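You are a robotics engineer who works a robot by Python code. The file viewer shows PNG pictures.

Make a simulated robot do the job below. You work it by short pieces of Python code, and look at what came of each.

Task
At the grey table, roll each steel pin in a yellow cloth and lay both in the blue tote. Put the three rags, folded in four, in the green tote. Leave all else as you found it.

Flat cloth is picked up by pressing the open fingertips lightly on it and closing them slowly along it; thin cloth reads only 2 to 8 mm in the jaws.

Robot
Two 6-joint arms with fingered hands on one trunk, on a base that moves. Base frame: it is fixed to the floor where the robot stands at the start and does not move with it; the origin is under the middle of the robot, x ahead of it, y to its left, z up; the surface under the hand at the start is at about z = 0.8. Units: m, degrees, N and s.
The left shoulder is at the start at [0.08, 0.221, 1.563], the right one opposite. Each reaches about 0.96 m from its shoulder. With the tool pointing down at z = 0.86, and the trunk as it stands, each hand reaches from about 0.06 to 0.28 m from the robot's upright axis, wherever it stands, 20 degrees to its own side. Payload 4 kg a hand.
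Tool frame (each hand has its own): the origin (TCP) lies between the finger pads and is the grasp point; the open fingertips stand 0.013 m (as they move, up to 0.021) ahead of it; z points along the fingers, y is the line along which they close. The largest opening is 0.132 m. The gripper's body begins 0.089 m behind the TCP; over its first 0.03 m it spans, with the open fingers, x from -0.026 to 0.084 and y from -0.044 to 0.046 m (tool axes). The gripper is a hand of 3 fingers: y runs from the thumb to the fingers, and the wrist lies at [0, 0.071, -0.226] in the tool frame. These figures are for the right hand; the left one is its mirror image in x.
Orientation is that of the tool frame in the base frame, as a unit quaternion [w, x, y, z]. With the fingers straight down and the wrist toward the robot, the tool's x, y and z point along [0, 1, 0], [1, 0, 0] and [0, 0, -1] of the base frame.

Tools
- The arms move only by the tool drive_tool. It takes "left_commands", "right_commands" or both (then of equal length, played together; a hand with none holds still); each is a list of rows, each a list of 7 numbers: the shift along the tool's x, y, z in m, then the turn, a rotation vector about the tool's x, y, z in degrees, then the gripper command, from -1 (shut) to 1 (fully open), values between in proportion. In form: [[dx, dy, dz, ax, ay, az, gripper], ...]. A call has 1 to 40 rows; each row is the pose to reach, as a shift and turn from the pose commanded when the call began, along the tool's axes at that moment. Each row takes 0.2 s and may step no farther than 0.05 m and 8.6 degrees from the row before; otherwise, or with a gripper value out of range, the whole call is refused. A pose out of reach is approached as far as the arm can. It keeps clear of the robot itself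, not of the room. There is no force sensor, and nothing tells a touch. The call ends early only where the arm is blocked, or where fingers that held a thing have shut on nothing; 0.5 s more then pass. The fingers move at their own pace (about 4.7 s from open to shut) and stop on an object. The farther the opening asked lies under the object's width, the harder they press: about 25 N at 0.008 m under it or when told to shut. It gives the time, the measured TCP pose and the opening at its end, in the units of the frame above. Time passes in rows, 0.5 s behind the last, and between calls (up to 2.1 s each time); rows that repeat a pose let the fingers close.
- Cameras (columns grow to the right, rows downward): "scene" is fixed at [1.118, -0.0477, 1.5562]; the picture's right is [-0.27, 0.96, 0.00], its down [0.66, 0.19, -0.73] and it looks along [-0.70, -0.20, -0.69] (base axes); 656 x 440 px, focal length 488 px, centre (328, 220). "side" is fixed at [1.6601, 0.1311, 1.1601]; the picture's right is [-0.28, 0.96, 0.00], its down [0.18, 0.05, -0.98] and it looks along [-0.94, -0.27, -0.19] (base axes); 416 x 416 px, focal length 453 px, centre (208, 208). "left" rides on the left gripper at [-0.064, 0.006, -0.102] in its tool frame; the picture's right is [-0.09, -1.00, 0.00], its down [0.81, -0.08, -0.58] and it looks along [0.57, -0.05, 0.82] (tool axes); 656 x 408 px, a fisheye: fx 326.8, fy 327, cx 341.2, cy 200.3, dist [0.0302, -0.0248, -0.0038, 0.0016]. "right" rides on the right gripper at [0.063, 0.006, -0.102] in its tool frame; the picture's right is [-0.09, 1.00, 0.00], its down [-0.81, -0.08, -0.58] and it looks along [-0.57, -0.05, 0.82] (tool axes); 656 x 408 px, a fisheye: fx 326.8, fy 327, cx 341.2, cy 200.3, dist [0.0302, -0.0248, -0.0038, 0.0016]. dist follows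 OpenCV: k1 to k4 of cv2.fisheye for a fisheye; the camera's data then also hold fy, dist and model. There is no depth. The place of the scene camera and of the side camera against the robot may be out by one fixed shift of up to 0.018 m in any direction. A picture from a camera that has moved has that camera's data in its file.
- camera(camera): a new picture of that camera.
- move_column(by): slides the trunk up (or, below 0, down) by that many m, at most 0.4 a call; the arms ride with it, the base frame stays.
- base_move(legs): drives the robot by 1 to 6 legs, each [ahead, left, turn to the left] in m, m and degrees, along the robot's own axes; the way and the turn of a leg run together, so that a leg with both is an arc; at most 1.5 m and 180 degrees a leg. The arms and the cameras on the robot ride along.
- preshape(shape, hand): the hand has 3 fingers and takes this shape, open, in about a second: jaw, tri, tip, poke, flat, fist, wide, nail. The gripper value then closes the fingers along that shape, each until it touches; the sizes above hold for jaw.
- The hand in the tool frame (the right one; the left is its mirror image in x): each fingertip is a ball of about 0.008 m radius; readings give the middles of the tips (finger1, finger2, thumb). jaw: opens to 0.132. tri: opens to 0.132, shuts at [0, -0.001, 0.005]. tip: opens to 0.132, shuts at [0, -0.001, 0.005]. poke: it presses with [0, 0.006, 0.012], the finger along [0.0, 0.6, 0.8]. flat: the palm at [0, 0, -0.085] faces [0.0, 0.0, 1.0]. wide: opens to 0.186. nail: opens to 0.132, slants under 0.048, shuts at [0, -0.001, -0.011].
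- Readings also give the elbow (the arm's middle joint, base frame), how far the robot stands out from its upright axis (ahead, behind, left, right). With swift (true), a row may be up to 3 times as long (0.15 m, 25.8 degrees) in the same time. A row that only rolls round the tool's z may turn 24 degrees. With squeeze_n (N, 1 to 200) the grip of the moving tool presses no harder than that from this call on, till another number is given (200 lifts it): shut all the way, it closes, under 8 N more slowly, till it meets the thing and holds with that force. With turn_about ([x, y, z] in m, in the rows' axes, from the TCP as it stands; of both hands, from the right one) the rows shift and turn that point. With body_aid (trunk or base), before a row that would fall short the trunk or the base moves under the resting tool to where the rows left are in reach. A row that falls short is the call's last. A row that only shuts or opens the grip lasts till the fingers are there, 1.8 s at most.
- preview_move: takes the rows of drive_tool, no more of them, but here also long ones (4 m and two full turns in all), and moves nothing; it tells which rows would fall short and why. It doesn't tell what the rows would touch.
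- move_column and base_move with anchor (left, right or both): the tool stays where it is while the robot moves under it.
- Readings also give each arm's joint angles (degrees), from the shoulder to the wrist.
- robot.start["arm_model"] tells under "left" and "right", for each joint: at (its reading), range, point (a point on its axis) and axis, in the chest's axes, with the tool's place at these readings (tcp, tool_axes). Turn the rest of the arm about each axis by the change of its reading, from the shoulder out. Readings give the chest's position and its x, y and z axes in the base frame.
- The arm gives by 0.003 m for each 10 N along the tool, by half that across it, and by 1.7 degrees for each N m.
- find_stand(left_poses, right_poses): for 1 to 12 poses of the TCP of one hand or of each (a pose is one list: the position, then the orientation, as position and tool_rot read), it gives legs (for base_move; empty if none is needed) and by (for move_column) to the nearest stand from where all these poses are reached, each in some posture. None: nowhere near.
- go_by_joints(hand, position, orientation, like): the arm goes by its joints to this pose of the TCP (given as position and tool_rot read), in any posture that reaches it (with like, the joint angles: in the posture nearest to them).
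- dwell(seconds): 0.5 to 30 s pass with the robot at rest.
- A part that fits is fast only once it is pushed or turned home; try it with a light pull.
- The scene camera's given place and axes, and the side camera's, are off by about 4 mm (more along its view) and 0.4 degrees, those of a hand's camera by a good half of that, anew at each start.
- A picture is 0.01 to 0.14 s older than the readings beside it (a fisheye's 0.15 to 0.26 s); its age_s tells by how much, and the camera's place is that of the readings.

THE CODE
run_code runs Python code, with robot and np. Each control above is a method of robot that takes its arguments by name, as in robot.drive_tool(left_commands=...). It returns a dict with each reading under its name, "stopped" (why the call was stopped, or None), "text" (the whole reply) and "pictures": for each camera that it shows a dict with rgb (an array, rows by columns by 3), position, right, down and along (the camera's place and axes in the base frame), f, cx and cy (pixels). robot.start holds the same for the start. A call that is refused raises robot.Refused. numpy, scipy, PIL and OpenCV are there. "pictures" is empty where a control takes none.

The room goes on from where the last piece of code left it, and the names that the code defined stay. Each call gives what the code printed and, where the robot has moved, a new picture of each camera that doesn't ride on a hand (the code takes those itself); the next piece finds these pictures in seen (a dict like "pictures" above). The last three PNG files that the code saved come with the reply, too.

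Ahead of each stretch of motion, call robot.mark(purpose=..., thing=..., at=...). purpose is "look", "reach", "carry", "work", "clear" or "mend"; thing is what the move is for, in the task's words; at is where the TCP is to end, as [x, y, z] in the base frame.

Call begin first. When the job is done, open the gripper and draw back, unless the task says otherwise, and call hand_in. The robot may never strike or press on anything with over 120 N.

Request:
begin()

```text
The code runs in /workdir/runs/start0.
time_s: 0.0
left_position: [0.5643, -0.0609, 0.995]
left_tool_rot: [-0.002, 0.708, 0.707, 0.001]
left_gripper_width: 0.1318
left_shape: jaw
left_fingertips: [[-0.0124, 0.0741, 0.0045], [0.0121, 0.0737, 0.0052], [0.0001, -0.0754, 0.0037]]
left_joint angles: [-27.0, 44.3, 0.0, 35.4, 18.6, -115.3, 29.5]
left_elbow: [0.338, 0.09, 1.321]
right_position: [0.4706, -0.4912, 0.9242]
right_tool_rot: [-0.001, 0.707, 0.707, 0.0]
right_gripper_width: 0.1318
right_shape: jaw
right_fingertips: [[0.0126, 0.073, 0.0052], [-0.0126, 0.0747, 0.005], [0.0, -0.0748, 0.0039]]
right_joint angles: [30.4, 26.1, 0.0, 54.9, -21.0, -115.3, -33.6]
right_elbow: [0.252, -0.322, 1.243]
trunk travel left (down, up): [-0.815, 0.025]
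robot x, y, heading: [-0.0006, -0.0038, 0.2]
stands out: [0.7, 0.29, 0.32, 0.55]
chest position: [0.0048, -0.0024, 1.5625]
chest axes: [[1.0, 0.0, -0.0031], [0.0, 1.0, 0.0015], [0.0031, -0.0015, 1.0]]
at 0 s; pictures: scene, side
```

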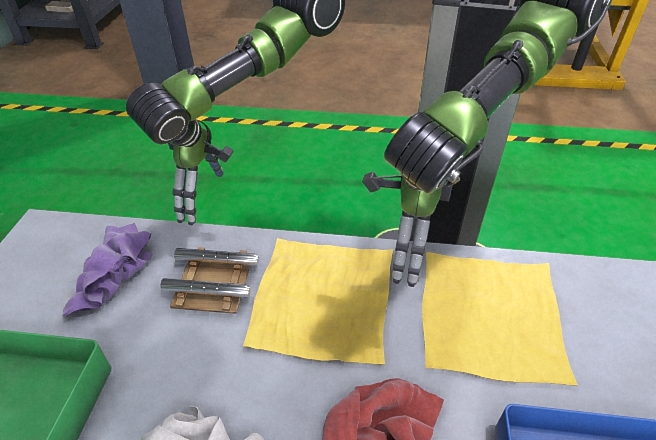

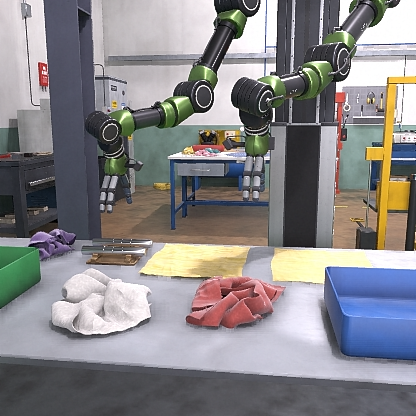

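```python
import json, cv2
from PIL import Image
print(robot.start.keys())
print(robot.start['arm_model'])
pics={}
for c in ['scene','side','left','right']:
    r=robot.camera(camera=c)
    p=r['pictures'][c]
    pics[c]=p
    print(c,{k:v for k,v in p.items() if k!='rgb'})
def save(p,name,s=2,crop=None):
    im=p['rgb'] if isinstance(p,dict) else p
    if crop: im=im[crop[1]:crop[3],crop[0]:crop[2]]
    im=cv2.resize(np.ascontiguousarray(im),None,fx=s,fy=s,interpolation=cv2.INTER_CUBIC)
    Image.fromarray(im).save(name)
save(pics['scene'],'scene.png');save(pics['left'],'left.png');save(pics['right'],'right.png')
```

```text
dict_keys(['stopped', 'text', 'time_s', 'left_position', 'left_tool_rot', 'left_gripper_width', 'left_shape', 'left_fingertips', 'left_joint angles', 'left_elbow', 'right_position', 'right_tool_rot', 'right_gripper_width', 'right_shape', 'right_fingertips', 'right_joint angles', 'right_elbow', 'trunk travel left (down, up)', 'robot x, y, heading', 'stands out', 'chest position', 'chest axes', 'pictures', 'arm_model'])
{'left': {'at': [-26.99, 44.35, 0.0, 35.37, 18.59, -115.28, 29.5], 'range': [[-107.0, 107.0], [-66.0, 124.0], [0.0, 0.0], [2.0, 147.0], [-164.0, 164.0], [-115.0, 115.0], [-172.0, 172.0]], 'point': [[0.0749, 0.2233, 0.1036], [0.0752, 0.2232, 0.0], [0.1455, 0.1874, -0.0801], [0.3337, 0.0915, -0.2406], [0.4238, 0.0456, -0.2971], [0.6278, -0.0583, -0.3379], [0.5831, -0.0581, -0.3917]], 'axis': [[-0.0031, 0.0015, 1.0], [-0.4539, -0.891, 0.0], [0.0, 0.0, 0.0], [-0.4539, -0.891, 0.0], [-0.8773, 0.4469, 0.1752], [-0.3805, -0.8699, 0.3139], [0.6392, -0.0021, 0.769]], 'slides': [False, False, False, False, False, False, False], 'tcp': [0.5582, -0.0579, -0.5638], 'tool_axes': [[0.002, 1.0, 0.001], [1.0, -0.002, 0.0047], [0.0047, 0.001, -1.0]]},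 'right': {'at': [30.42, 26.13, 0.0, 54.95, -21.04, -115.33, -33.56], 'range': [[-107.0, 107.0], [-66.0, 124.0], [0.0, 0.0], [2.0, 147.0], [-164.0, 164.0], [-115.0, 115.0], [-172.0, 172.0]], 'point': [[0.0749, -0.2183, 0.1043], [0.0752, -0.2185, 0.0007], [0.1182, -0.2437, -0.1001], [0.248, -0.3198, -0.3186], [0.3363, -0.3717, -0.3727], [0.5345, -0.4881, -0.408], [0.4898, -0.4881, -0.4618]], 'axis': [[0.0031, -0.0015, -1.0], [-0.5064, -0.8623, -0.0003], [0.0, 0.0, 0.0], [-0.5064, -0.8623, -0.0003], [0.8524, -0.5005, -0.1517], [-0.4257, -0.8325, 0.3546], [-0.6393, -0.0007, -0.769]], 'slides': [False, False, False, False, False, False, False], 'tcp': [0.4649, -0.4884, -0.6339], 'tool_axes': [[0.0007, 1.0, -0.0015], [1.0, -0.0007, 0.0046], [0.0046, -0.0015, -1.0]]}}
scene {'position': array([ 1.118 , -0.0477,  1.5562]), 'right': array([-0.2708,  0.9626,  0.    ]), 'down': array([ 0.6629,  0.1865, -0.7251]), 'along': array([-0.698 , -0.1964, -0.6886]), 'f': 488.0, 'cx': 328.0, 'cy': 220.0, 'age_s': 0.102}
side {'position': array([1.6601, 0.1311, 1.1601]), 'right': array([-0.279 ,  0.9603,  0.    ]), 'down': array([ 0.1818,  0.0528, -0.9819]), 'along': array([-0.9429, -0.274 , -0.1893]), 'f': 453.2, 'cx': 208.0, 'cy': 208.0, 'age_s': 0.113}
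left {'position': array([ 0.5695, -0.1254,  1.096 ]), 'right': array([-9.959e-01, -9.090e-02,  1.000e-04]), 'down': array([-0.0741,  0.812 ,  0.5789]), 'along': array([-0.0528,  0.5766, -0.8154]), 'f': 326.8, 'cx': 341.2, 'cy': 200.3, 'fy': 327.0, 'dist': array([ 0.0302, -0.0248, -0.0038,  0.0016]), 'model': 'fisheye', 'age_s': 0.242}
right {'position': array([ 0.4772, -0.4275,  1.0261]), 'right': array([ 9.956e-01, -9.290e-02, -9.000e-04]), 'down': array([-0.0756, -0.8157,  0.5735]), 'along': array([-0.0541, -0.5709, -0.8192]), 'f': 326.8, 'cx': 341.2, 'cy': 200.3, 'fy': 327.0, 'dist': array([ 0.0302, -0.0248, -0.0038,  0.0016]), 'model': 'fisheye', 'age_s': 0.234}
at 0 s; pictures: scene.png, left.png, right.png
```

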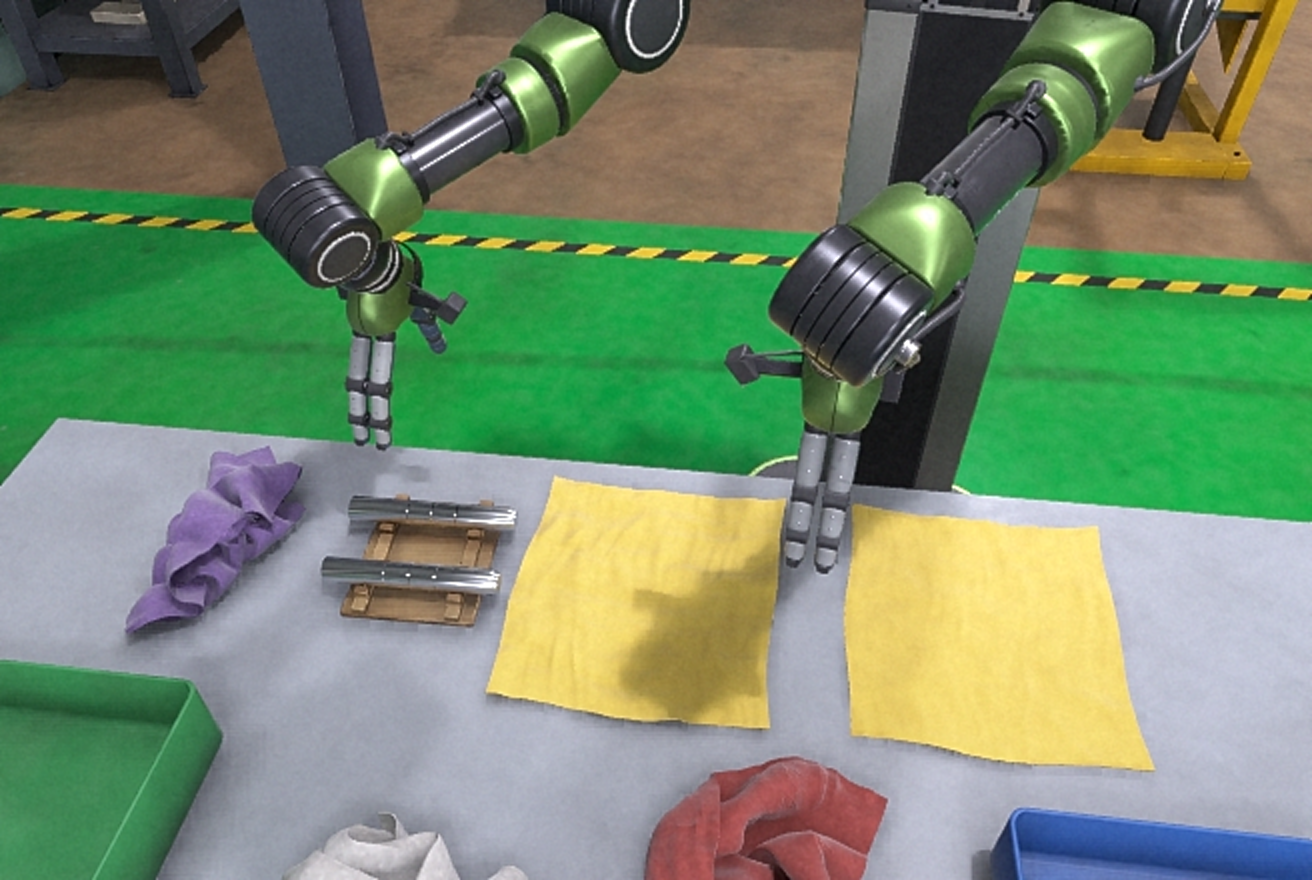

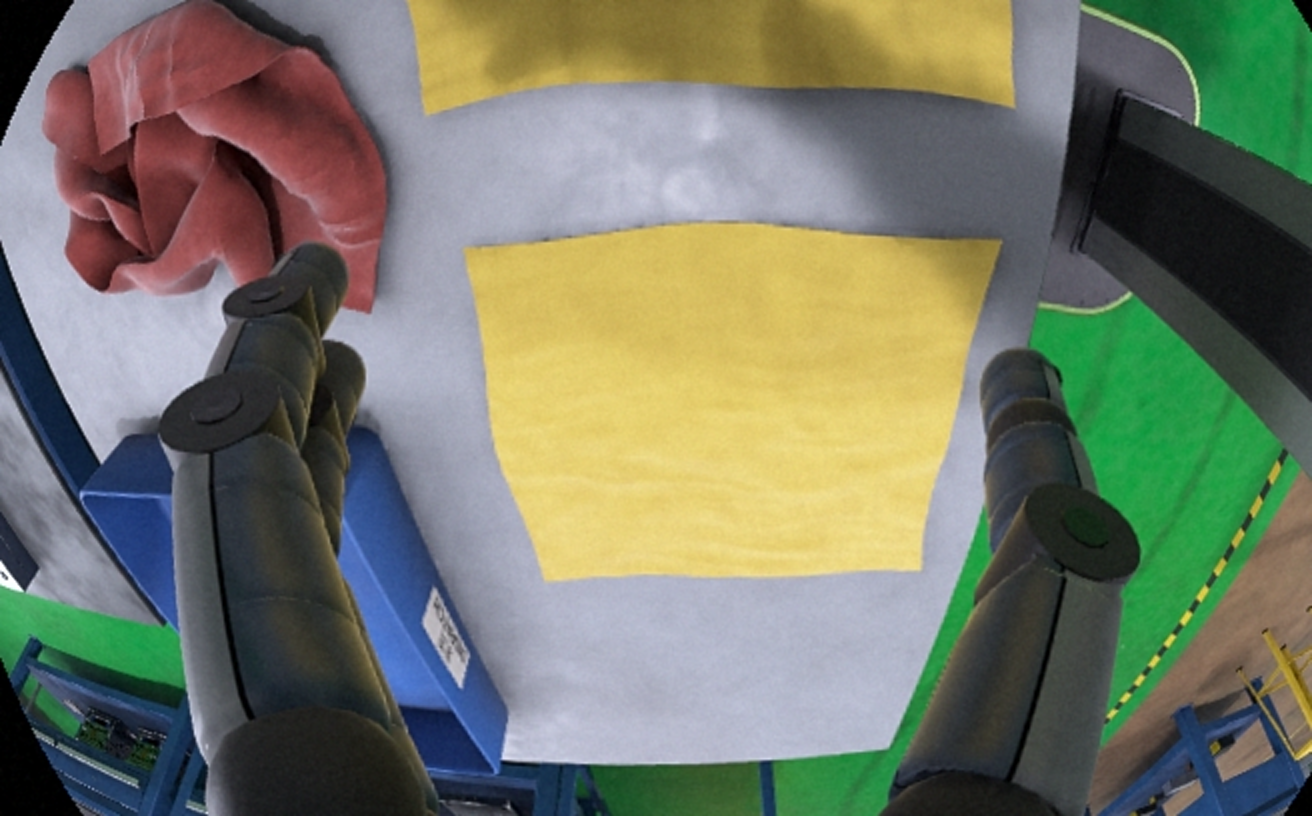

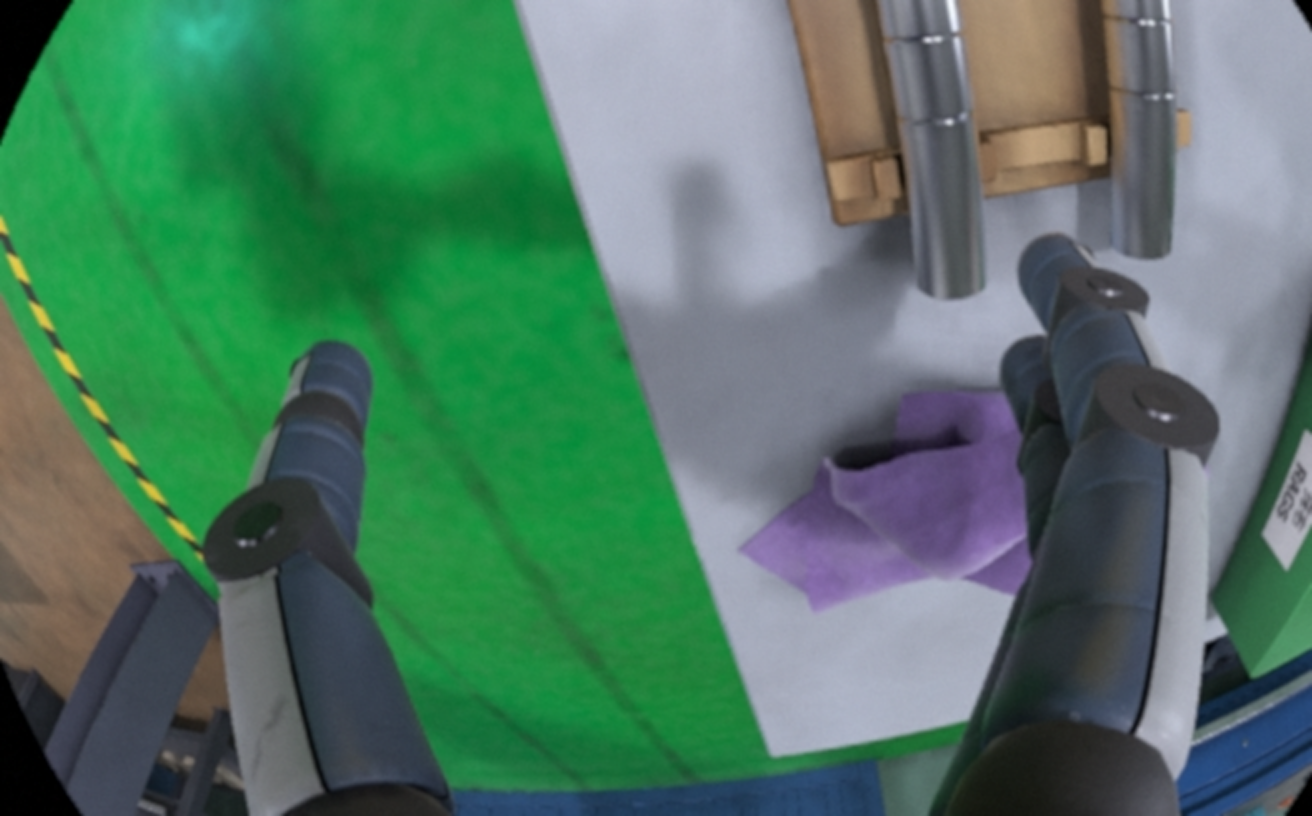

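```python
from scipy.spatial.transform import Rotation as Rot
def ray(p,u,v):
    if p.get('model')=='fisheye':
        x=(u-p['cx'])/p['f'];y=(v-p['cy'])/p['fy']
        td=np.hypot(x,y);th=td;k=p['dist']
        for _ in range(20):
            t2=th*th
            th-= (th*(1+k[0]*t2+k[1]*t2**2+k[2]*t2**3+k[3]*t2**4)-td)/(1+3*k[0]*t2+5*k[1]*t2**2+7*k[2]*t2**3+9*k[3]*t2**4)
        s=np.sin(th)/max(td,1e-9)
        d=x*s*p['right']+y*s*p['down']+np.cos(th)*p['along']
    else:
        d=(u-p['cx'])/p['f']*p['right']+(v-p['cy'])/p['f']*p['down']+p['along']
    return d/np.linalg.norm(d)
def onz(p,u,v,z):
    d=ray(p,u,v);return p['position']+d*(z-p['position'][2])/d[2]
def proj(p,P):
    P=np.asarray(P,float);q=P-p['position']
    x=q@p['right'];y=q@p['down'];z=q@p['along']
    if p.get('model')=='fisheye':
        r=np.hypot(x,y);th=np.arctan2(r,z);k=p['dist'];t2=th*th
        td=th*(1+k[0]*t2+k[1]*t2**2+k[2]*t2**3+k[3]*t2**4)
        td=np.where(th>1.5,50,td)
        s=td/np.maximum(r,1e-9)
        return np.stack([p['cx']+p['f']*x*s,p['cy']+p['fy']*y*s],-1)
    z=np.where(z<1e-3,1e-3,z)
    return np.stack([p['cx']+p['f']*x/z,p['cy']+p['f']*y/z],-1)
def tri(*obs):
    A=np.zeros((3,3));b=np.zeros(3)
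    for p,u,v in obs:
        d=ray(p,u,v);M=np.eye(3)-np.outer(d,d);A+=M;b+=M@p['position']
    P=np.linalg.solve(A,b)
    res=[np.linalg.norm(np.cross(P-p['position'],ray(p,u,v))) for p,u,v in obs]
    return P.round(4),np.round(res,4)
def ortho(p,z,xr=(0.35,1.25),yr=(-1.0,0.6),res=0.00125,name=None,grid=0.1):
    # picture: up = +x, right = -y
    xs=np.arange(xr[1],xr[0],-res);ys=np.arange(yr[1],yr[0],-res)
    X,Y=np.meshgrid(xs,ys,indexing='ij')
    uv=proj(p,np.stack([X,Y,np.full_like(X,z)],-1)).astype(np.float32)
    im=cv2.remap(np.ascontiguousarray(p['rgb']),uv[...,0],uv[...,1],cv2.INTER_CUBIC)
    if grid:
        ov=im.copy()
        for x in np.arange(np.ceil(xr[0]/grid)*grid,xr[1],grid):
            r=int(round((xr[1]-x)/res));cv2.line(ov,(0,r),(im.shape[1],r),(0,0,0),1);cv2.putText(im,'%.2f'%x,(2,r-2),0,0.45,(255,0,255),1);cv2.putText(ov,'%.2f'%x,(2,r-2),0,0.45,(255,0,255),1)
        for y in np.arange(np.ceil(yr[0]/grid)*grid,yr[1],grid):
            c=int(round((yr[1]-y)/res));cv2.line(ov,(c,0),(c,im.shape[0]),(0,0,0),1);cv2.putText(im,'%.2f'%y,(c+2,12),0,0.45,(255,0,255),1);cv2.putText(ov,'%.2f'%y,(c+2,12),0,0.45,(255,0,255),1)
        im=cv2.addWeighted(im,0.75,ov,0.25,0)
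    if name: Image.fromarray(im).save(name)
    return im
S,D,L,Rr=pics['scene'],pics['side'],pics['left'],pics['right']
print(tri((S,1099/2,527/2),(L,921/2,570/2)))
print(tri((S,1154/2,770/2),(L,545/2,581/2)))
print(tri((S,851/2,735/2),(L,465/2,248/2)))
print(tri((S,853/2,505/2),(L,1002/2,239/2)))
print(tri((S,769/2,728/2),(L,426/2,115/2)))
print(tri((S,785/2,499/2),(L,1015/2,107/2)))
print(tri((S,58/2,418/2),(Rr,772/2,756/2)))
print(tri((S,887/2,799/2),(L,372/2,311/2)))
save(D,'side.png',3)
ortho(S,0.8,name='o.png');
```

```text
(array([0.37  , 0.2048, 0.8147]), array([0.0014, 0.0014]))
(array([0.6316, 0.2365, 0.8131]), array([0.0007, 0.0007]))
(array([ 0.6638, -0.004 ,  0.8096]), array([0.0008, 0.0008]))
(array([ 0.4048, -0.0372,  0.8146]), array([0.0002, 0.0002]))
(array([ 0.6783, -0.0708,  0.8135]), array([0.0016, 0.0016]))
(array([ 0.4216, -0.1041,  0.8221]), array([0.0019, 0.0019]))
(array([ 0.5023, -0.9371,  0.8011]), array([0.0012, 0.0012]))
(array([0.7159, 0.0304, 0.8156]), array([0.0006, 0.0006]))
at 0 s; pictures: side.png, o.png
```

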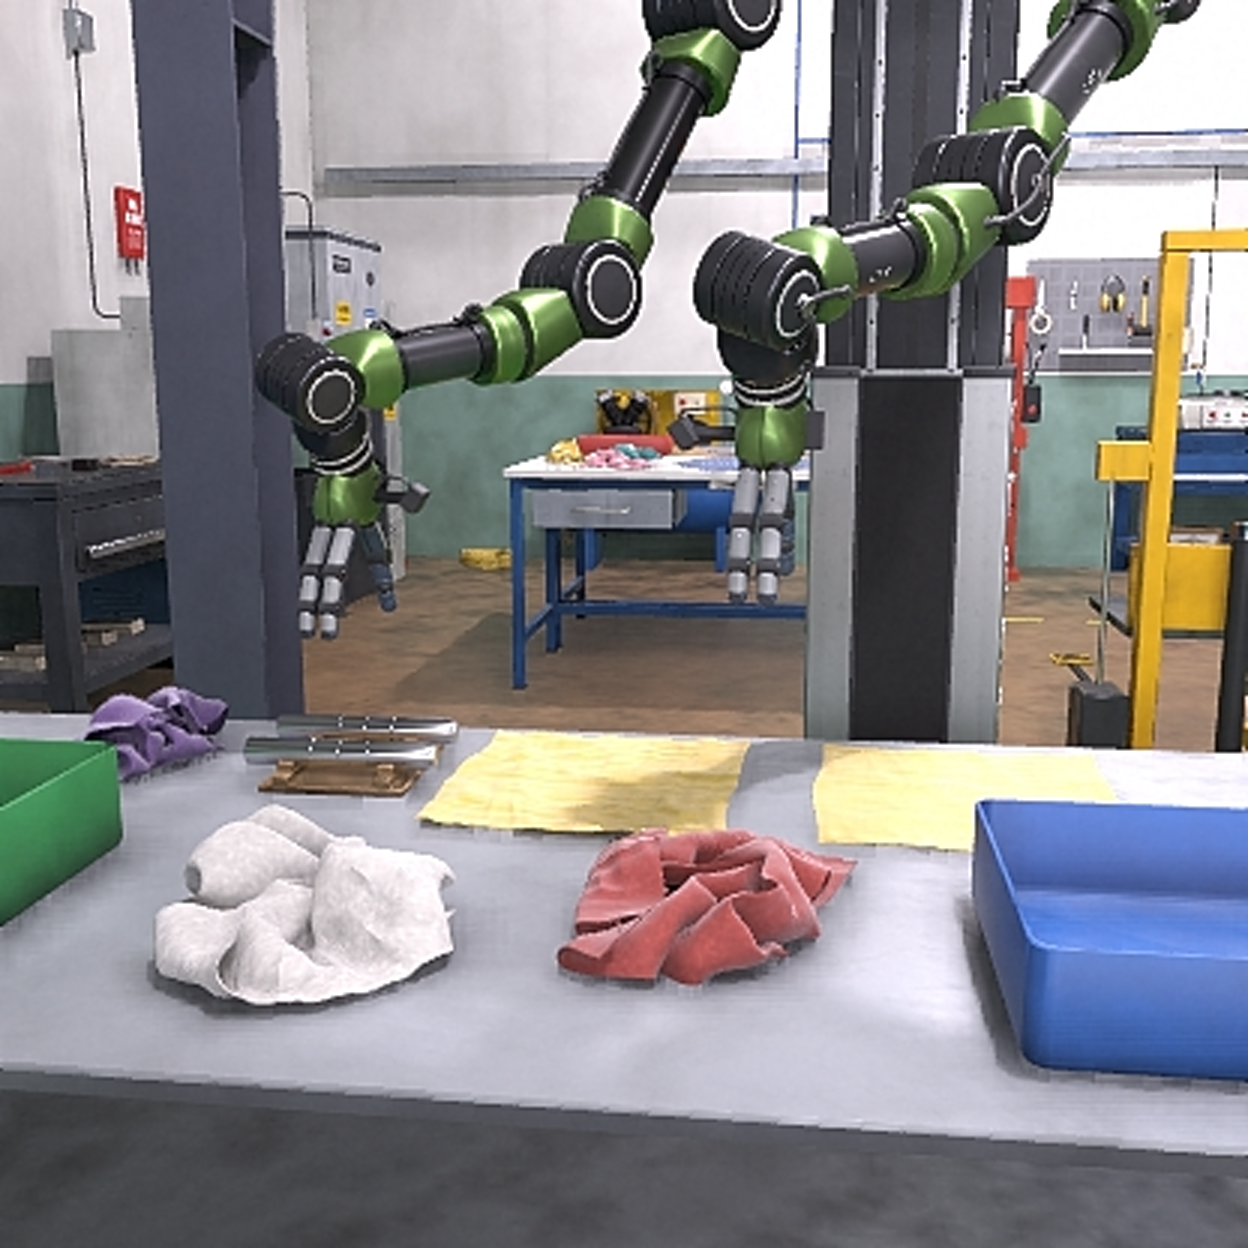

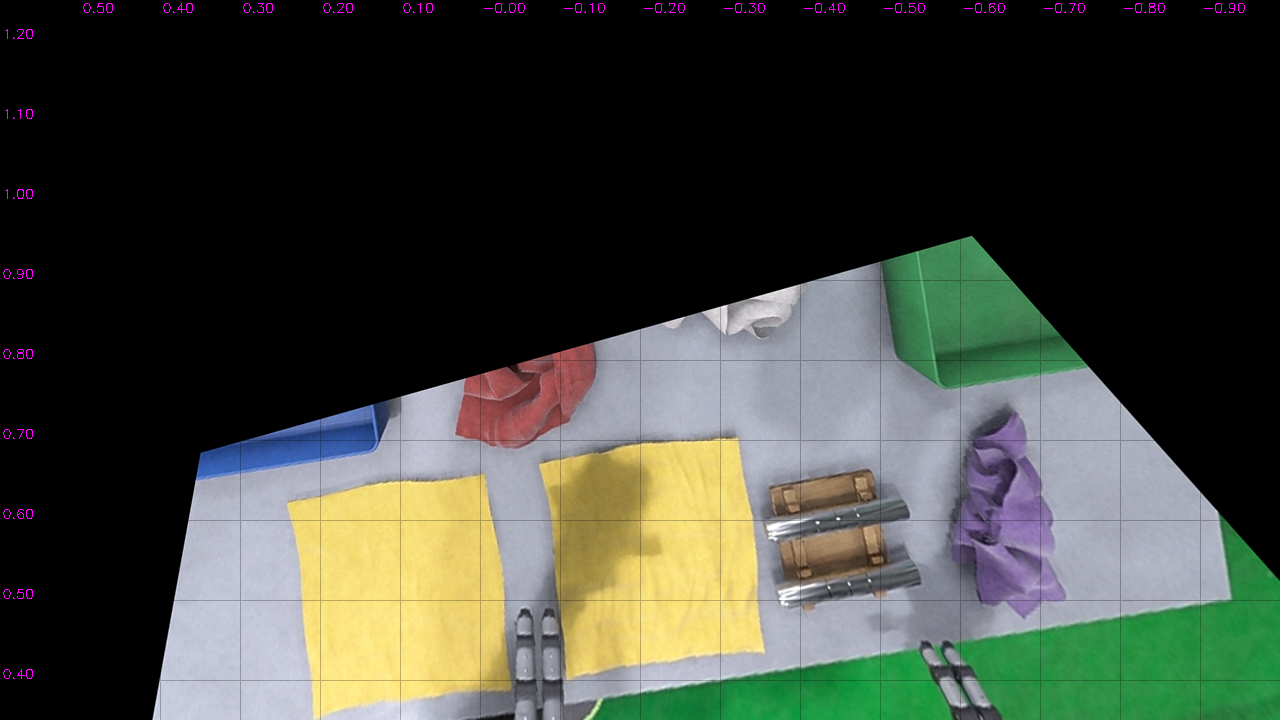

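```python
import time
def Rq(q): return Rot.from_quat([q[1],q[2],q[3],q[0]]).as_matrix()
def tips(r,h):
    R=Rq(r[h+'_tool_rot']);return np.array(r[h+'_position'])+np.array(r[h+'_fingertips'])@R.T
st=robot.start
def zoomtips(p,T,s=8,half=30):
    uv=proj(p,T);c=uv.mean(0).astype(int)
    x0,y0=max(c[0]-half,0),max(c[1]-half,0)
    im=cv2.resize(np.ascontiguousarray(p['rgb'][y0:y0+2*half,x0:x0+2*half]),None,fx=s,fy=s,interpolation=cv2.INTER_CUBIC)
    for (u,v),P in zip(uv,T):
        rad=0.008*p['f']/np.linalg.norm(P-p['position'])*s
        cv2.circle(im,(int((u-x0)*s),int((v-y0)*s)),int(rad),(255,0,0),1)
    print(x0,y0,uv.round(1).tolist())
    return im
ims=[zoomtips(p,tips(st,h),8,36) for p in (S,D) for h in ('left','right')]
Image.fromarray(np.vstack([np.hstack(ims[:2]),np.hstack(ims[2:])])).save('z.png')
save(S,'pins.png',8,(145,230,275,325))
save(D,'pins2.png',10,(70,225,170,280))
```

```text
375 222 [[398.3, 278.6], [414.7, 282.1], [420.8, 214.2]]
160 167 [[191.2, 220.5], [178.7, 218.6], [218.3, 172.4]]
219 156 [[246.2, 195.1], [256.7, 195.8], [262.4, 186.1]]
77 169 [[109.9, 208.6], [101.5, 208.2], [129.2, 199.2]]
at 0 s; pictures: z.png, pins.png, pins2.png
```

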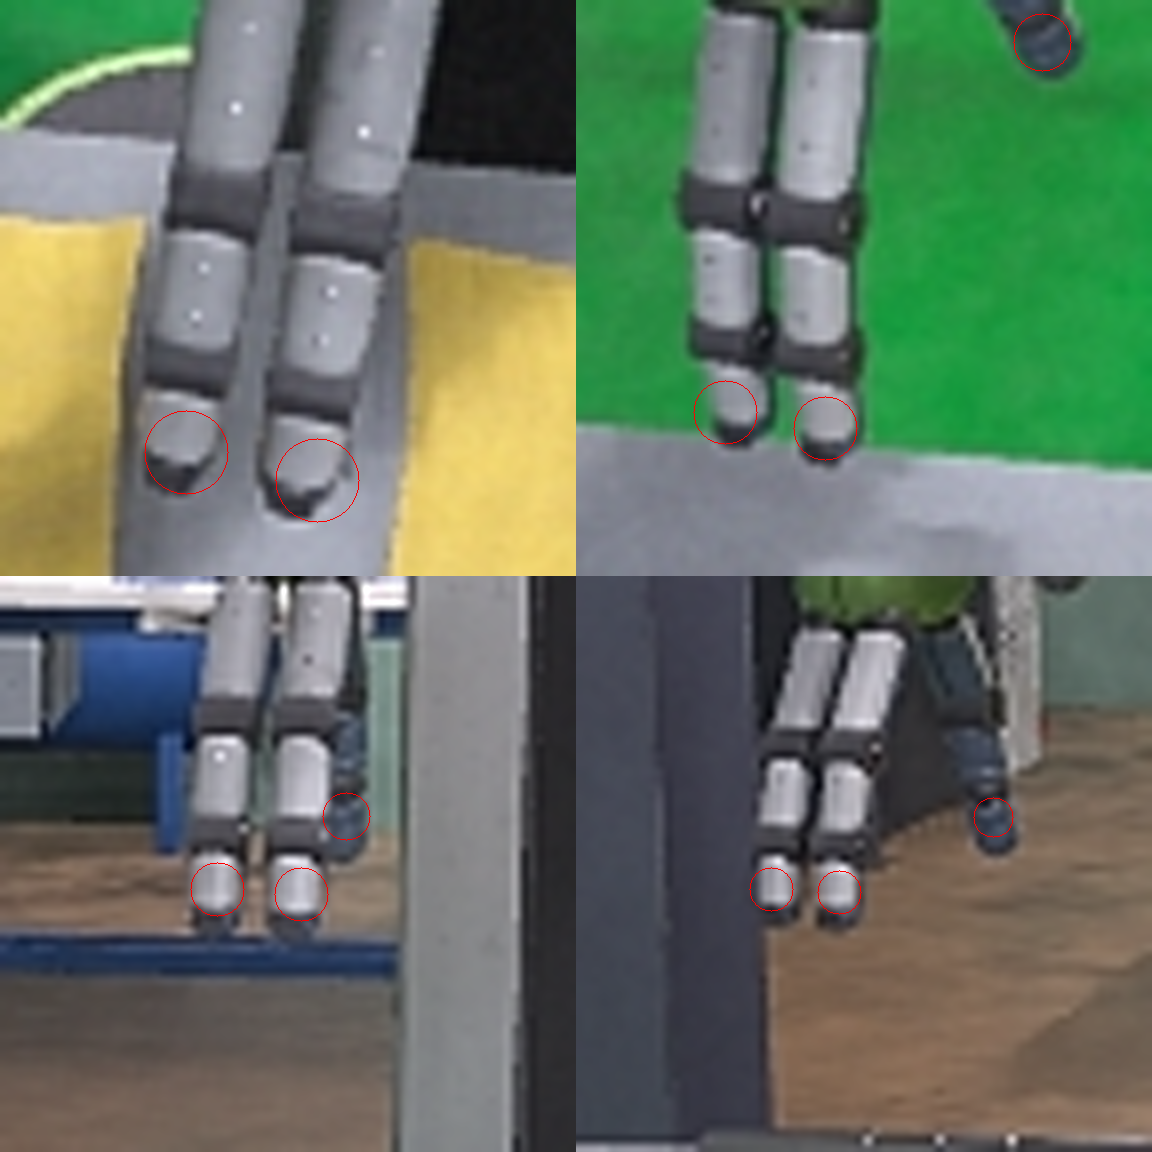

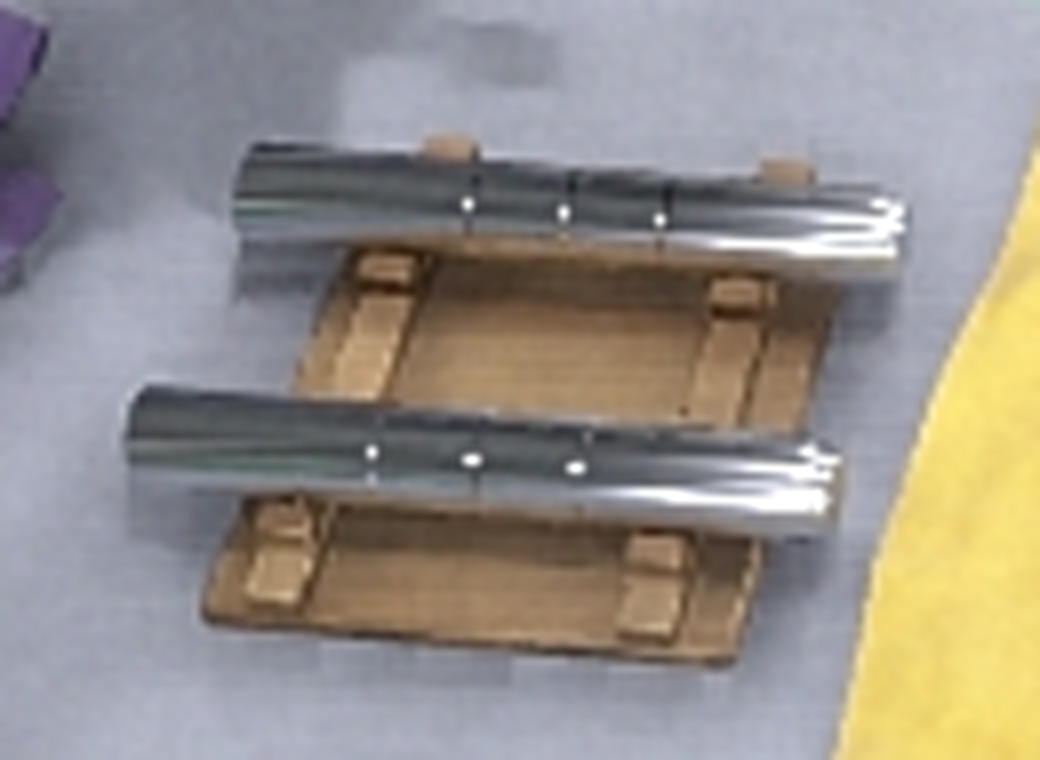

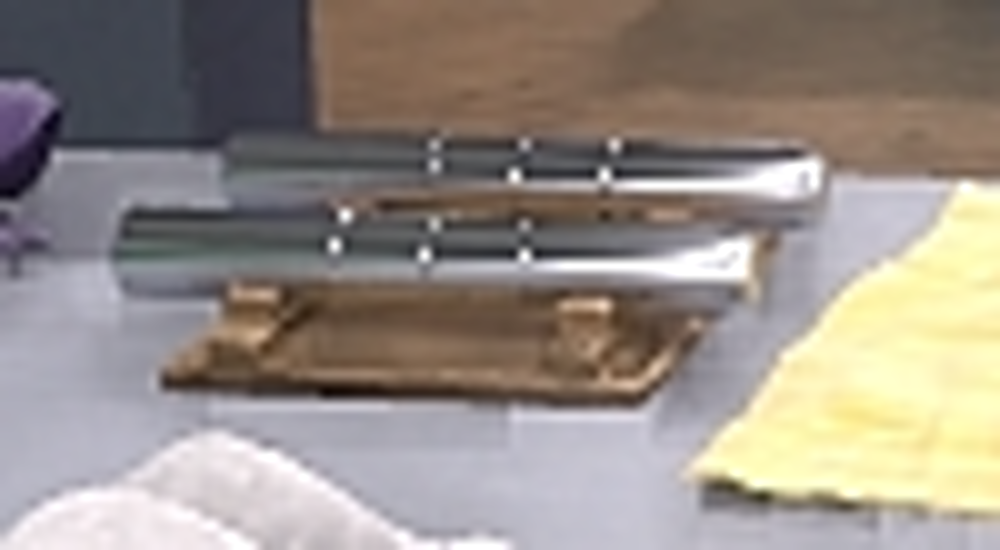

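```python
def crops(items,name,s=10,half=12,cols=6):
    ims=[]
    for p,u,v in items:
        x0,y0=int(u)-half,int(v)-half
        pad=cv2.copyMakeBorder(p['rgb'],half,half,half,half,cv2.BORDER_CONSTANT)
        im=cv2.resize(np.ascontiguousarray(pad[y0+half:y0+3*half,x0+half:x0+3*half]),None,fx=s,fy=s,interpolation=cv2.INTER_CUBIC)
        cv2.drawMarker(im,(int((u-x0)*s),int((v-y0)*s)),(255,0,0),cv2.MARKER_CROSS,14,1)
        cv2.rectangle(im,(0,0),(im.shape[1]-1,im.shape[0]-1),(0,0,0),1)
        ims.append(im)
    while len(ims)%cols: ims.append(np.zeros_like(ims[0]))
    Image.fromarray(np.vstack([np.hstack(ims[i:i+cols]) for i in range(0,len(ims),cols)])).save(name)
cor={ 'A':[(S,549.5,263.5),(L,460.5,285)],
 'B':[(S,577,385),(L,272.5,290.5)],
 'C':[(S,425.5,367.5),(L,232.5,124),(D,273,281)],
 'D':[(S,426.5,252.5),(L,501,119.5),(D,274,248)],
 'E':[(S,384.5,364),(L,213,57.5)],
 'F':[(S,392.5,249.5),(L,507.5,53.5),(D,250,247)],
 'G':[(S,243,346),(D,139,273)],
 'H':[(S,277.5,238.5),(D,165.5,243.5)],
 'T':[(S,29,209),(Rr,386,378)],
 'R':[(S,443.5,399.5),(L,186,155.5),(D,285.5,286.5)]}
crops([o for k in cor for o in cor[k]],'z.png',s=9,half=11)
```

```text
at 0 s; pictures: z.png
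```

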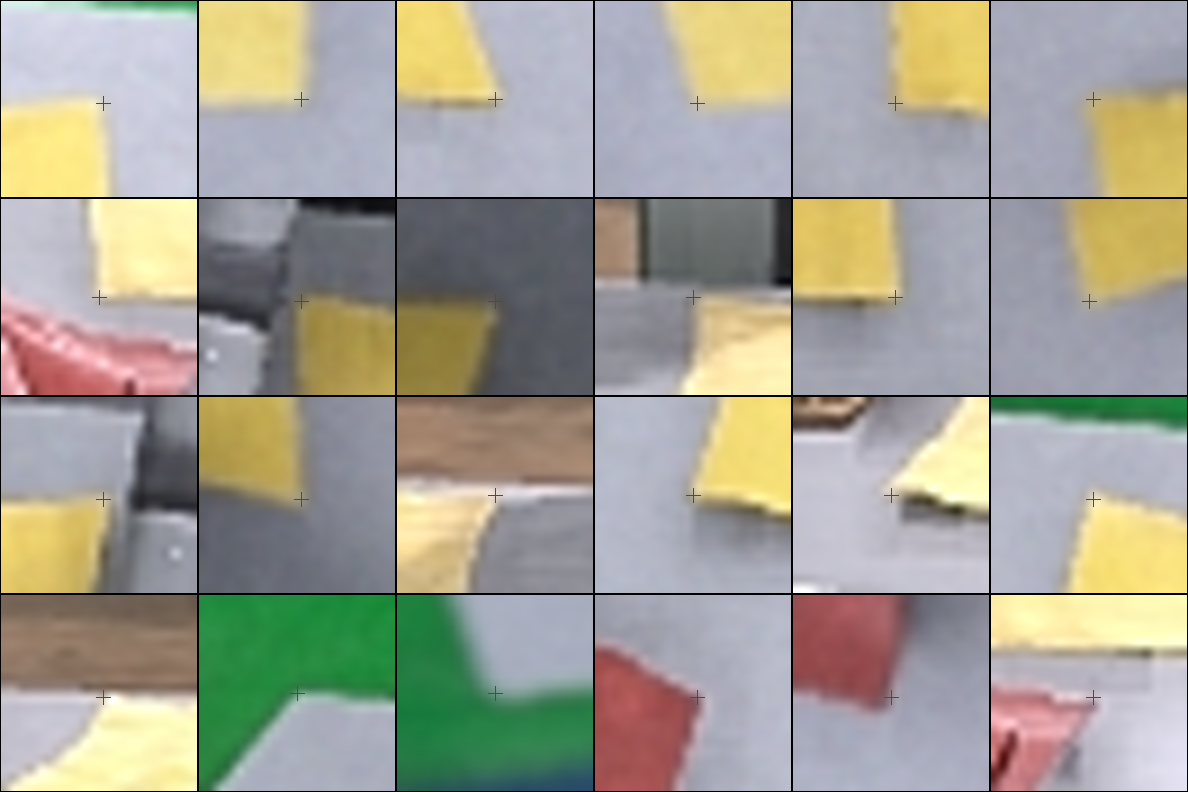

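```python
from scipy.optimize import least_squares
cor={ 'A':[(S,549.2,263.2),(L,461,285.6)],
 'B':[(S,577.5,385.4),(L,272.3,290.8)],
 'C':[(S,425.6,368),(L,232,123.8),(D,273,281)],
 'D':[(S,426.2,252.2),(L,501.4,120.3),(D,274.3,248.4)],
 'E':[(S,385.2,364.2),(L,213,58.3)],
 'F':[(S,393,249.3),(L,507.9,54.5),(D,250,247.4)],
 'G':[(S,243,346.3),(D,138.5,273)],
 'H':[(S,277,238.2),(D,165.5,243.5)],
 'T':[(S,29,209),(Rr,385.6,379.3)],
 'R':[(S,443.9,399.5),(L,185.3,157.2),(D,285.8,287.2)]}
nom=np.array([[0.0123,0.074,0.005],[-0.0123,0.074,0.005],[0,-0.075,0.004]])
def tipsn(r,h):
    R=Rq(r[h+'_tool_rot']);n=nom*([-1,1,1] if h=='left' else 1);return np.array(r[h+'_position'])+n@R.T
TL,TR=tipsn(st,'left'),tipsn(st,'right')
known=[(S,TL[0],375+181/8,222+451/8),(S,TL[1],375+299/8,222+479/8),(S,TR[1],160+(739-576)/8,167+414/8),(S,TR[0],160+(826-576)/8,167+432/8),(S,TR[2],160+(1050-576)/8,167+47/8),
 (D,TL[0],219+215/8,156+(909-576)/8),(D,TL[1],219+294/8,156+(912-576)/8),(D,TL[2],219+341/8,156+(838-576)/8),(D,TR[1],77+(778-576)/8,169+(900-576)/8),(D,TR[0],77+(837-576)/8,169+(905-576)/8),(D,TR[2],77+(997-576)/8,169+(833-576)/8)]
def adj(p,x):
    q=dict(p);B=np.stack([p['right'],p['down'],p['along']],1)
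    q['position']=p['position']+B@x[:3];B2=B@Rot.from_rotvec(x[3:6]).as_matrix()
    q['right'],q['down'],q['along']=B2.T;return q
cams=[S,D,L,Rr];idx=lambda p:[i for i,c in enumerate(cams) if c is p][0]
keys=list(cor)
P0=np.array([tri(*cor[k])[0] for k in keys])
def res(x):
    sh=x[:3];cx=x[3:27].reshape(4,6);z0=x[27];P=x[28:].reshape(-1,3)
    cs=[adj(c,cx[i]) for i,c in enumerate(cams)]
    for i in (0,1): cs[i]['position']=cs[i]['position']+sh
    r=[sh/0.01,cx[:2,:3].ravel()/0.003,cx[:2,3:].ravel()/np.radians(0.3),cx[2:,:3].ravel()/0.0015,cx[2:,3:].ravel()/np.radians(0.2)]
    for k,Pk in zip(keys,P):
        for p,u,v in cor[k]: r.append((proj(cs[idx(p)],Pk)-[u,v])/0.5)
        r.append([(Pk[2]-z0-(0 if k=='T' else 0.002))/(0.0003 if k=='T' else 0.003 if k=='R' else 0.0012)])
    for p,Pk,u,v in known: r.append((proj(cs[idx(p)],Pk)-[u,v])/0.8)
    return np.concatenate(r)
sol=least_squares(res,np.r_[np.zeros(27),0.81,P0.ravel()])
x=sol.x;cov=np.linalg.inv(sol.jac.T@sol.jac)
print(sol.cost,len(sol.fun),x[:3].round(4),x[3:27].reshape(4,6).round(4),'z0',x[27],np.sqrt(cov[27,27]))
for k,P in zip(keys,x[28:].reshape(-1,3)):print(k,P.round(4))
ims=[]
for p,T in ((L,TL),(Rr,TR)):
    im=cv2.resize(p['rgb'],None,fx=2,fy=2,interpolation=cv2.INTER_CUBIC)
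    for (u,v),P in zip(proj(p,T),T): cv2.circle(im,(int(u*2),int(v*2)),int(2*0.008*327/np.linalg.norm(P-p['position'])),(255,0,0),1)
    ims.append(im[180:480])
Image.fromarray(np.vstack(ims)).save('z.png')
```

```text
13.768443151508741 107 [0.0058 0.0015 0.0073] [[ 0.0009 -0.0006 -0.0014 -0.0019  0.0004  0.0033]
 [-0.0009  0.0007  0.0002  0.0001  0.0017 -0.0026]
 [ 0.0017 -0.0008 -0.0011  0.0007  0.0038 -0.0015]
 [ 0.0006 -0.0001 -0.0001  0.0001  0.0017 -0.001 ]] z0 0.8028002586428825 0.0012654309328135546
A [0.3599 0.2139 0.805 ]
B [0.6306 0.246  0.8048]
C [ 0.664  -0.0014  0.8027]
D [ 0.395  -0.0349  0.8042]
E [ 0.6784 -0.0685  0.806 ]
F [ 0.408  -0.1027  0.8052]
G [ 0.7099 -0.3187  0.8051]
H [ 0.4415 -0.3526  0.805 ]
T [ 0.5031 -0.941   0.8028]
R [0.7171 0.0348 0.81  ]
at 0 s; pictures: z.png
```

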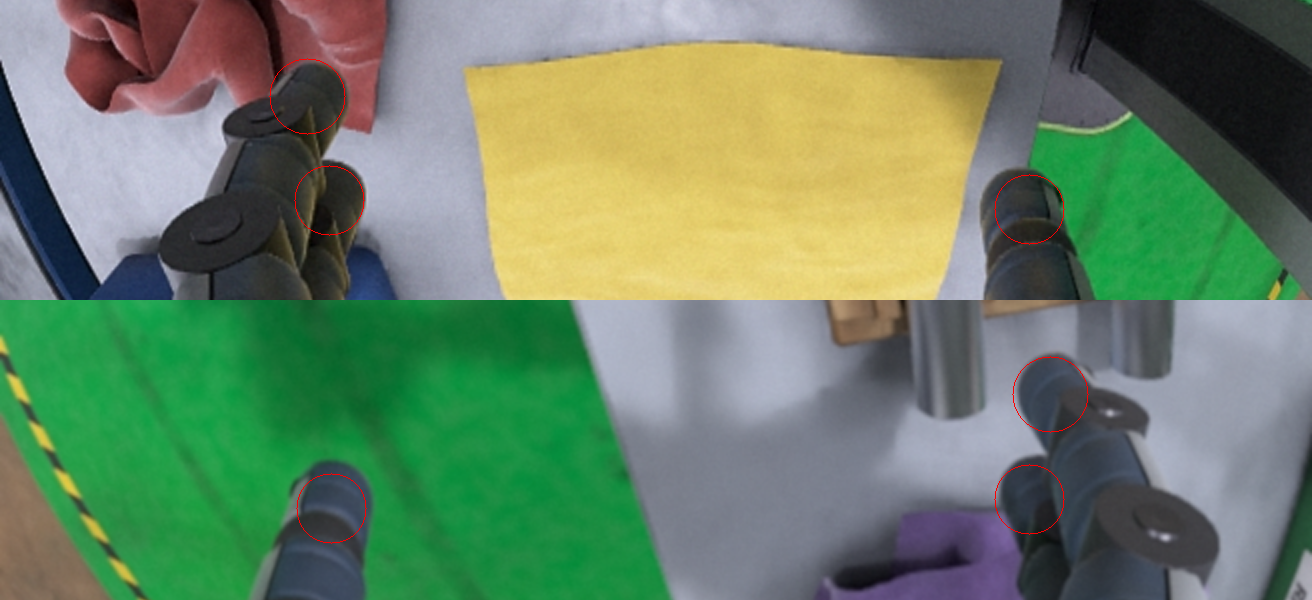

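```python
CAL={'scene':(x[3:9].copy(),x[:3].copy()),'side':(x[9:15].copy(),x[:3].copy()),'left':(x[15:21].copy()*0.6,np.zeros(3)),'right':(x[21:27].copy()*0.6,np.zeros(3))}
def fix(p,c):
    q=adj(p,CAL[c][0]);q['position']=q['position']+CAL[c][1];return q
def cam(c): return fix(robot.camera(camera=c)['pictures'][c],c)
S0,D0,L0,R0=[fix(pics[c],c) for c in ('scene','side','left','right')]
ZT=0.802
print('near pin',tri((S0,175.4,254.4),(D0,92.5,242),(R0,475.5,140)),tri((S0,257.1,258.8),(D0,152,243.7)))
print('far pin',tri((S0,161.9,284.6),(D0,81.8,250),(R0,571,121)),tri((S0,249.1,290.9),(D0,145.5,251.7)))
print('edge',onz(S0,29,209,ZT),onz(S0,328,234,ZT),onz(S0,655,260.5,ZT),onz(L0,444.5,374.5,ZT),'far',onz(D0,0,357,ZT),onz(D0,415,385,ZT),onz(L0,82,312,ZT))
print('blue',tri((S0,507,405),(D0,326,267)),tri((L0,42,247),(D0,343,315)),onz(L0,254,362,ZT),onz(D0,343,355,ZT))
print('green',tri((S0,96,340),(D0,38,248)),onz(S0,111,368,ZT),onz(R0,606,300,ZT))
AM=robot.start['arm_model']
JI=[0,1,3,4,5,6]
def fkc(h,q):
    m=AM[h];R=np.eye(3);t=np.zeros(3);pts=[];axs=[]
    for j,qq in zip(JI,q):
        a=np.array(m['axis'][j]);a/=np.linalg.norm(a);p=np.array(m['point'][j])
        pts.append(R@p+t);axs.append(R@a)
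        Rj=Rot.from_rotvec(a*np.radians(qq-m['at'][j])).as_matrix()
        t=R@(p-Rj@p)+t;R=R@Rj
    return R@np.array(m['tcp'])+t,R@TA[h],np.array(pts),np.array(axs)
TA={}
for h in AM:
    U,_,Vt=np.linalg.svd(np.array(AM[h]['tool_axes']).T);TA[h]=U@Vt
LIM={h:np.array([AM[h]['range'][j] for j in JI]) for h in AM}
def chest(r): 
    U,_,Vt=np.linalg.svd(np.array(r['chest axes']).T);return np.array(r['chest position']),U@Vt
def ik(h,P,R,ch,q0,it=40):
    c,C=ch;Pc=C.T@(np.array(P)-c);Rc=C.T@R;q=np.array(q0,float)
    for i in range(it):
        p,Rm,pts,axs=fkc(h,q)
        e=np.r_[Pc-p,0.3*Rot.from_matrix(Rc@Rm.T).as_rotvec()]
        if np.linalg.norm(e)<2e-4:break
        J=np.vstack([np.cross(axs,p-pts).T,0.3*axs.T])
        dq=np.degrees(np.linalg.solve(J.T@J+1e-4*np.eye(6),J.T@e))
        q=q+dq*min(1,25/np.abs(dq).max());q[2]=max(q[2],-10)
    marg=np.minimum(q-LIM[h][:,0],LIM[h][:,1]-q).min()
    return q,np.linalg.norm(e),marg
def jq(r,h): return np.array(r[h+'_joint angles'])[JI]
for h in AM:
    p,Rm,_,_=fkc(h,jq(st,h));c,C=chest(st);print(h,C@p+c,st[h+'_position'])
RD=np.array([[0,1,0],[1,0,0],[0,0,-1.]])
def ori(yaw=0,pitch=0,roll=0):
    # yaw about z of base; pitch>0: fingers swing toward tool +y ; roll about tool y
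    return Rot.from_euler('z',yaw,degrees=True).as_matrix()@RD@Rot.from_euler('XY',[-pitch,roll],degrees=True).as_matrix()
print(ori(0,30).round(2),ori(0,0,30).round(2))
```

```text
near pin (array([ 0.5626, -0.5255,  0.8283]), array([0.0014, 0.0017, 0.0022])) (array([ 0.5262, -0.3617,  0.8266]), array([0.0006, 0.0006]))
far pin (array([ 0.6418, -0.5112,  0.8291]), array([0.0024, 0.0021, 0.0023])) (array([ 0.6073, -0.3457,  0.8275]), array([0.0007, 0.0007]))
edge [ 0.50302536 -0.9415163   0.802     ] [ 0.39669208 -0.24951663  0.802     ] [0.29027953 0.42690686 0.802     ] [0.27724076 0.53070753 0.802     ] far [ 1.12884577 -0.36207137  0.802     ] [1.0281234  0.25162901 0.802     ] [1.0828162  0.43004563 0.802     ]
blue (array([0.7329, 0.118 , 0.8693]), array([0.0006, 0.0006])) (array([0.9657, 0.1519, 0.8684]), array([0.0015, 0.0015])) [0.68605985 0.49373696 0.802     ] [0.9700376  0.15447035 0.802     ]
green (array([ 0.8015, -0.5283,  0.8758]), array([0.0004, 0.0004])) [ 0.8085798  -0.52233979  0.802     ] [ 0.85907865 -0.81162358  0.802     ]
left [ 0.56082564 -0.05938891  0.9965675 ] [0.5643, -0.0609, 0.995]
right [ 0.46747709 -0.48926159  0.92589195] [0.4706, -0.4912, 0.9242]
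[[ 0.    0.87  0.5 ]
 [ 1.    0.    0.  ]
 [ 0.    0.5  -0.87]] [[ 0.    1.    0.  ]
 [ 0.87  0.    0.5 ]
 [ 0.5   0.   -0.87]]
at 0 s; pictures: none, as the robot has not moved
```

```python
def ik_any(h,P,R,ch,seeds=None):
    # analytic-ish seeding
    c,C=ch;sg=1 if h=='left' else -1
    W=np.array(P)+R@np.array([0,0.070,-0.226]);Wc=C.T@(W-c);sh=np.array(AM[h]['point'][1]);d=Wc-sh
    if np.linalg.norm(d)>0.735: return None
    az=np.degrees(np.arctan2(d[1],d[0]))*sg
    best=None
    for q4,q5,q6 in ((0,-90,0),(60,-80,90),(-60,-80,-90),(0,60,0),(120,-60,0),(-120,-60,0)):
        q,e,m=ik(h,P,R,ch,[az,35,45,q4,q5,q6],it=30)
        if e<1e-3:
            q[[3,5]]=(q[[3,5]]+180)%360-180
            for qq in (q,np.r_[q[:3],(q[3]+360)%360-180,-q[4],(q[5]+360)%360-180]):
                q2,e2,m2=ik(h,P,R,ch,qq,it=10)
                if e2<1e-3 and q2[4]<0 : return q2,m2
    return best
def rmap(h,R,dz,z=0.81,xs=np.arange(0.3,1.01,0.1),ys=np.arange(0.3,-0.81,-0.1)):
    ch=(np.array([0.008,-0.004,1.5625+dz]),np.eye(3))
    for xx in xs[::-1]:
        s='%.2f '%xx
        for yy in ys:
            o=ik_any(h,[xx,yy,z],R,ch);s+=('%4d'%o[1] if o else '   .')
        print(s)
t=time.time()
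for R,n in ((ori(9),'yaw9'),(ori(99),'yaw99'),(ori(9,25),'pitch25')):
  for dz in (0,-0.15,-0.3):
    print(n,dz);rmap('right',R,dz)
print(time.time()-t)
```

```text
yaw9 0
1.00    .   .   .   .   .   .   .   .   .   .   .   .
0.90    .   .   .   .   .   .   .   .   .   .   .   .
0.80    .   .   .   .   .   .   .   .   .   .   .   .
0.70    .   .   .   .   .   .   .   .   .   .   .   .
0.60    .   .   .   .   .   .   .   .   .   .   .   .
0.50    .   .   .   .   .  19  14   .   .   .   .   .
0.40    .   .   .  14   8   6   8  13  23   .   .   .
0.30    .   .  18  10   6   4   7  12  20  30   .   .
yaw9 -0.15
1.00    .   .   .   .   .   .   .   .   .   .   .   .
0.90    .   .   .   .   .   .   .   .   .   .   .   .
0.80    .   .   .   .   .   .   .   .   .   .   .   .
0.70    .   .   .   .   .   .   .   .   .   .   .   .
0.60    .   .   .   .   0  -3  -1   7   .   .   .   .
0.50    .   .   0  -9 -14 -16 -14  -8   0  14   .   .
0.40    .   3  -7 -14 -19 -20 -17 -12  -4   4  20   .
0.30   16   0  -7 -14 -18 -20 -16 -10  -3   4  14   .
yaw9 -0.3
1.00    .   .   .   .   .   .   .   .   .   .   .   .
0.90    .   .   .   .   .   .   .   .   .   .   .   .
0.80    .   .   .   .   .   .   .   .   .   .   .   .
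0.70    .   .   .   .   .   .   .   .   .   .   .   .
0.60    .   .  -9 -22 -28 -30 -28 -22 -13   .   .   .
0.50    . -11 -24 -33 -38 -40 -36 -30 -22 -12   4   .
0.40   -4 -18 -28 -37 -43 -45 -41 -33 -24 -15  -4   .
0.30   -8 -19 -27 -35 -43 -46 -40 -30 -21 -13  -4   7
yaw99 0
1.00    .   .   .   .   .   .   .   .   .   .   .   .
0.90    .   .   .   .   .   .   .   .   .   .   .   .
0.80    .   .   .   .   .   .   .   .   .   .   .   .
0.70    .   .   .   .   .   .   .   .   .   .   .   .
0.60    .   .   .   .   .   .   .   .   .   .   .   .
0.50    .   .   .   .  35  40  48  51  39   .   .   .
0.40    .   .   .  23  26  35  46  58  60  47   .   .
0.30    .   .  17  15  20  31  45  48  48  34  29   .
yaw99 -0.15
1.00    .   .   .   .   .   .   .   .   .   .   .   .
0.90    .   .   .   .   .   .   .   .   .   .   .   .
0.80    .   .   .   .   .   .   .   .   .   .   .   .
0.70    .   .   .   .   .   3  26  10   .   .   .   .
0.60    .   .   .  19  20  24  31  39  48  36   .   .
0.50    .   .   8   7  11  18  27  36  44  43  40   .
0.40    .   4  -1   0   5  15  27  37  42  33  26  25
0.30    .  -5  -9  -7   0  12  27  30  32  20  13   9
yaw99 -0.3
1.00    .   .   .   .   .   .   .   .   .   .   .   .
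0.90    .   .   .   .   .   .   .   .   .   .   .   .
0.80    .   .   .   .   .   .   .   .   .   .   .   .
0.70    .   .   .  15  13  15  20  27  36  23   .   .
0.60    .   .   1   0   1   6  12  19  27  36  38   .
0.50    .  -6 -11 -10  -6   0   8  16  23  31  27  26
0.40   -6 -18 -21 -19 -13  -3   7  16  23  22  17  14
0.30  -18 -27 -29 -27 -20  -7   5   8  16  12   7   4
pitch25 0
1.00    .   .   .   .   .   .   .   .   .   .   .   .
0.90    .   .   .   .   .   .   .   .   .   .   .   .
0.80    .   .   .   .   .   .   .   .   .   .   .   .
0.70    .   .   .   .   .   .   .   .   .   .   .   .
0.60    .   .   .   .  15  29  24   .   .   .   .   .
0.50    .   .  15  34  30  29  30  34  33   .   .   .
0.40    .   .  35  30  28  28  29  31  35  34   .   .
0.30    .  40  34  31  31  31  32  34  36  41   .   .
pitch25 -0.15
1.00    .   .   .   .   .   .   .   .   .   .   .   .
0.90    .   .   .   .   .   .   .   .   .   .   .   .
0.80    .   .   .   .   .   .   .   .   .   .   .   .
0.70    .   .   .   .  21  19  20  23   .   .   .   .
0.60    .   .  19  11   8   7   8  11  18  16   .   .
0.50    .  18  10   5   3   2   3   6  11  18  17   .
0.40   25  13   7   4   3   3   4   6   9  14  23   .
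0.30   20  12   8   6   7   8   9  10  11  14  21  26
pitch25 -0.3
1.00    .   .   .   .   .   .   .   .   .   .   .   .
0.90    .   .   .   .   .   .   .   .   .   .   .   .
0.80    .   .   .   .   .  16   .   .   .   .   .   .
0.70    .   .   8  -1  -5  -7  -5  -1   6   .   .   .
0.60    .   3  -6 -12 -15 -16 -15 -11  -6   2  19   .
0.50    6  -5 -13 -18 -21 -22 -20 -17 -12  -5   5   .
0.40    0  -9 -16 -20 -23 -23 -21 -18 -14  -8   0  14
0.30   -2 -11 -16 -19 -20 -19 -17 -16 -13  -8  -1   9
1.016219139099121
at 0 s; pictures: none, as the robot has not moved
```

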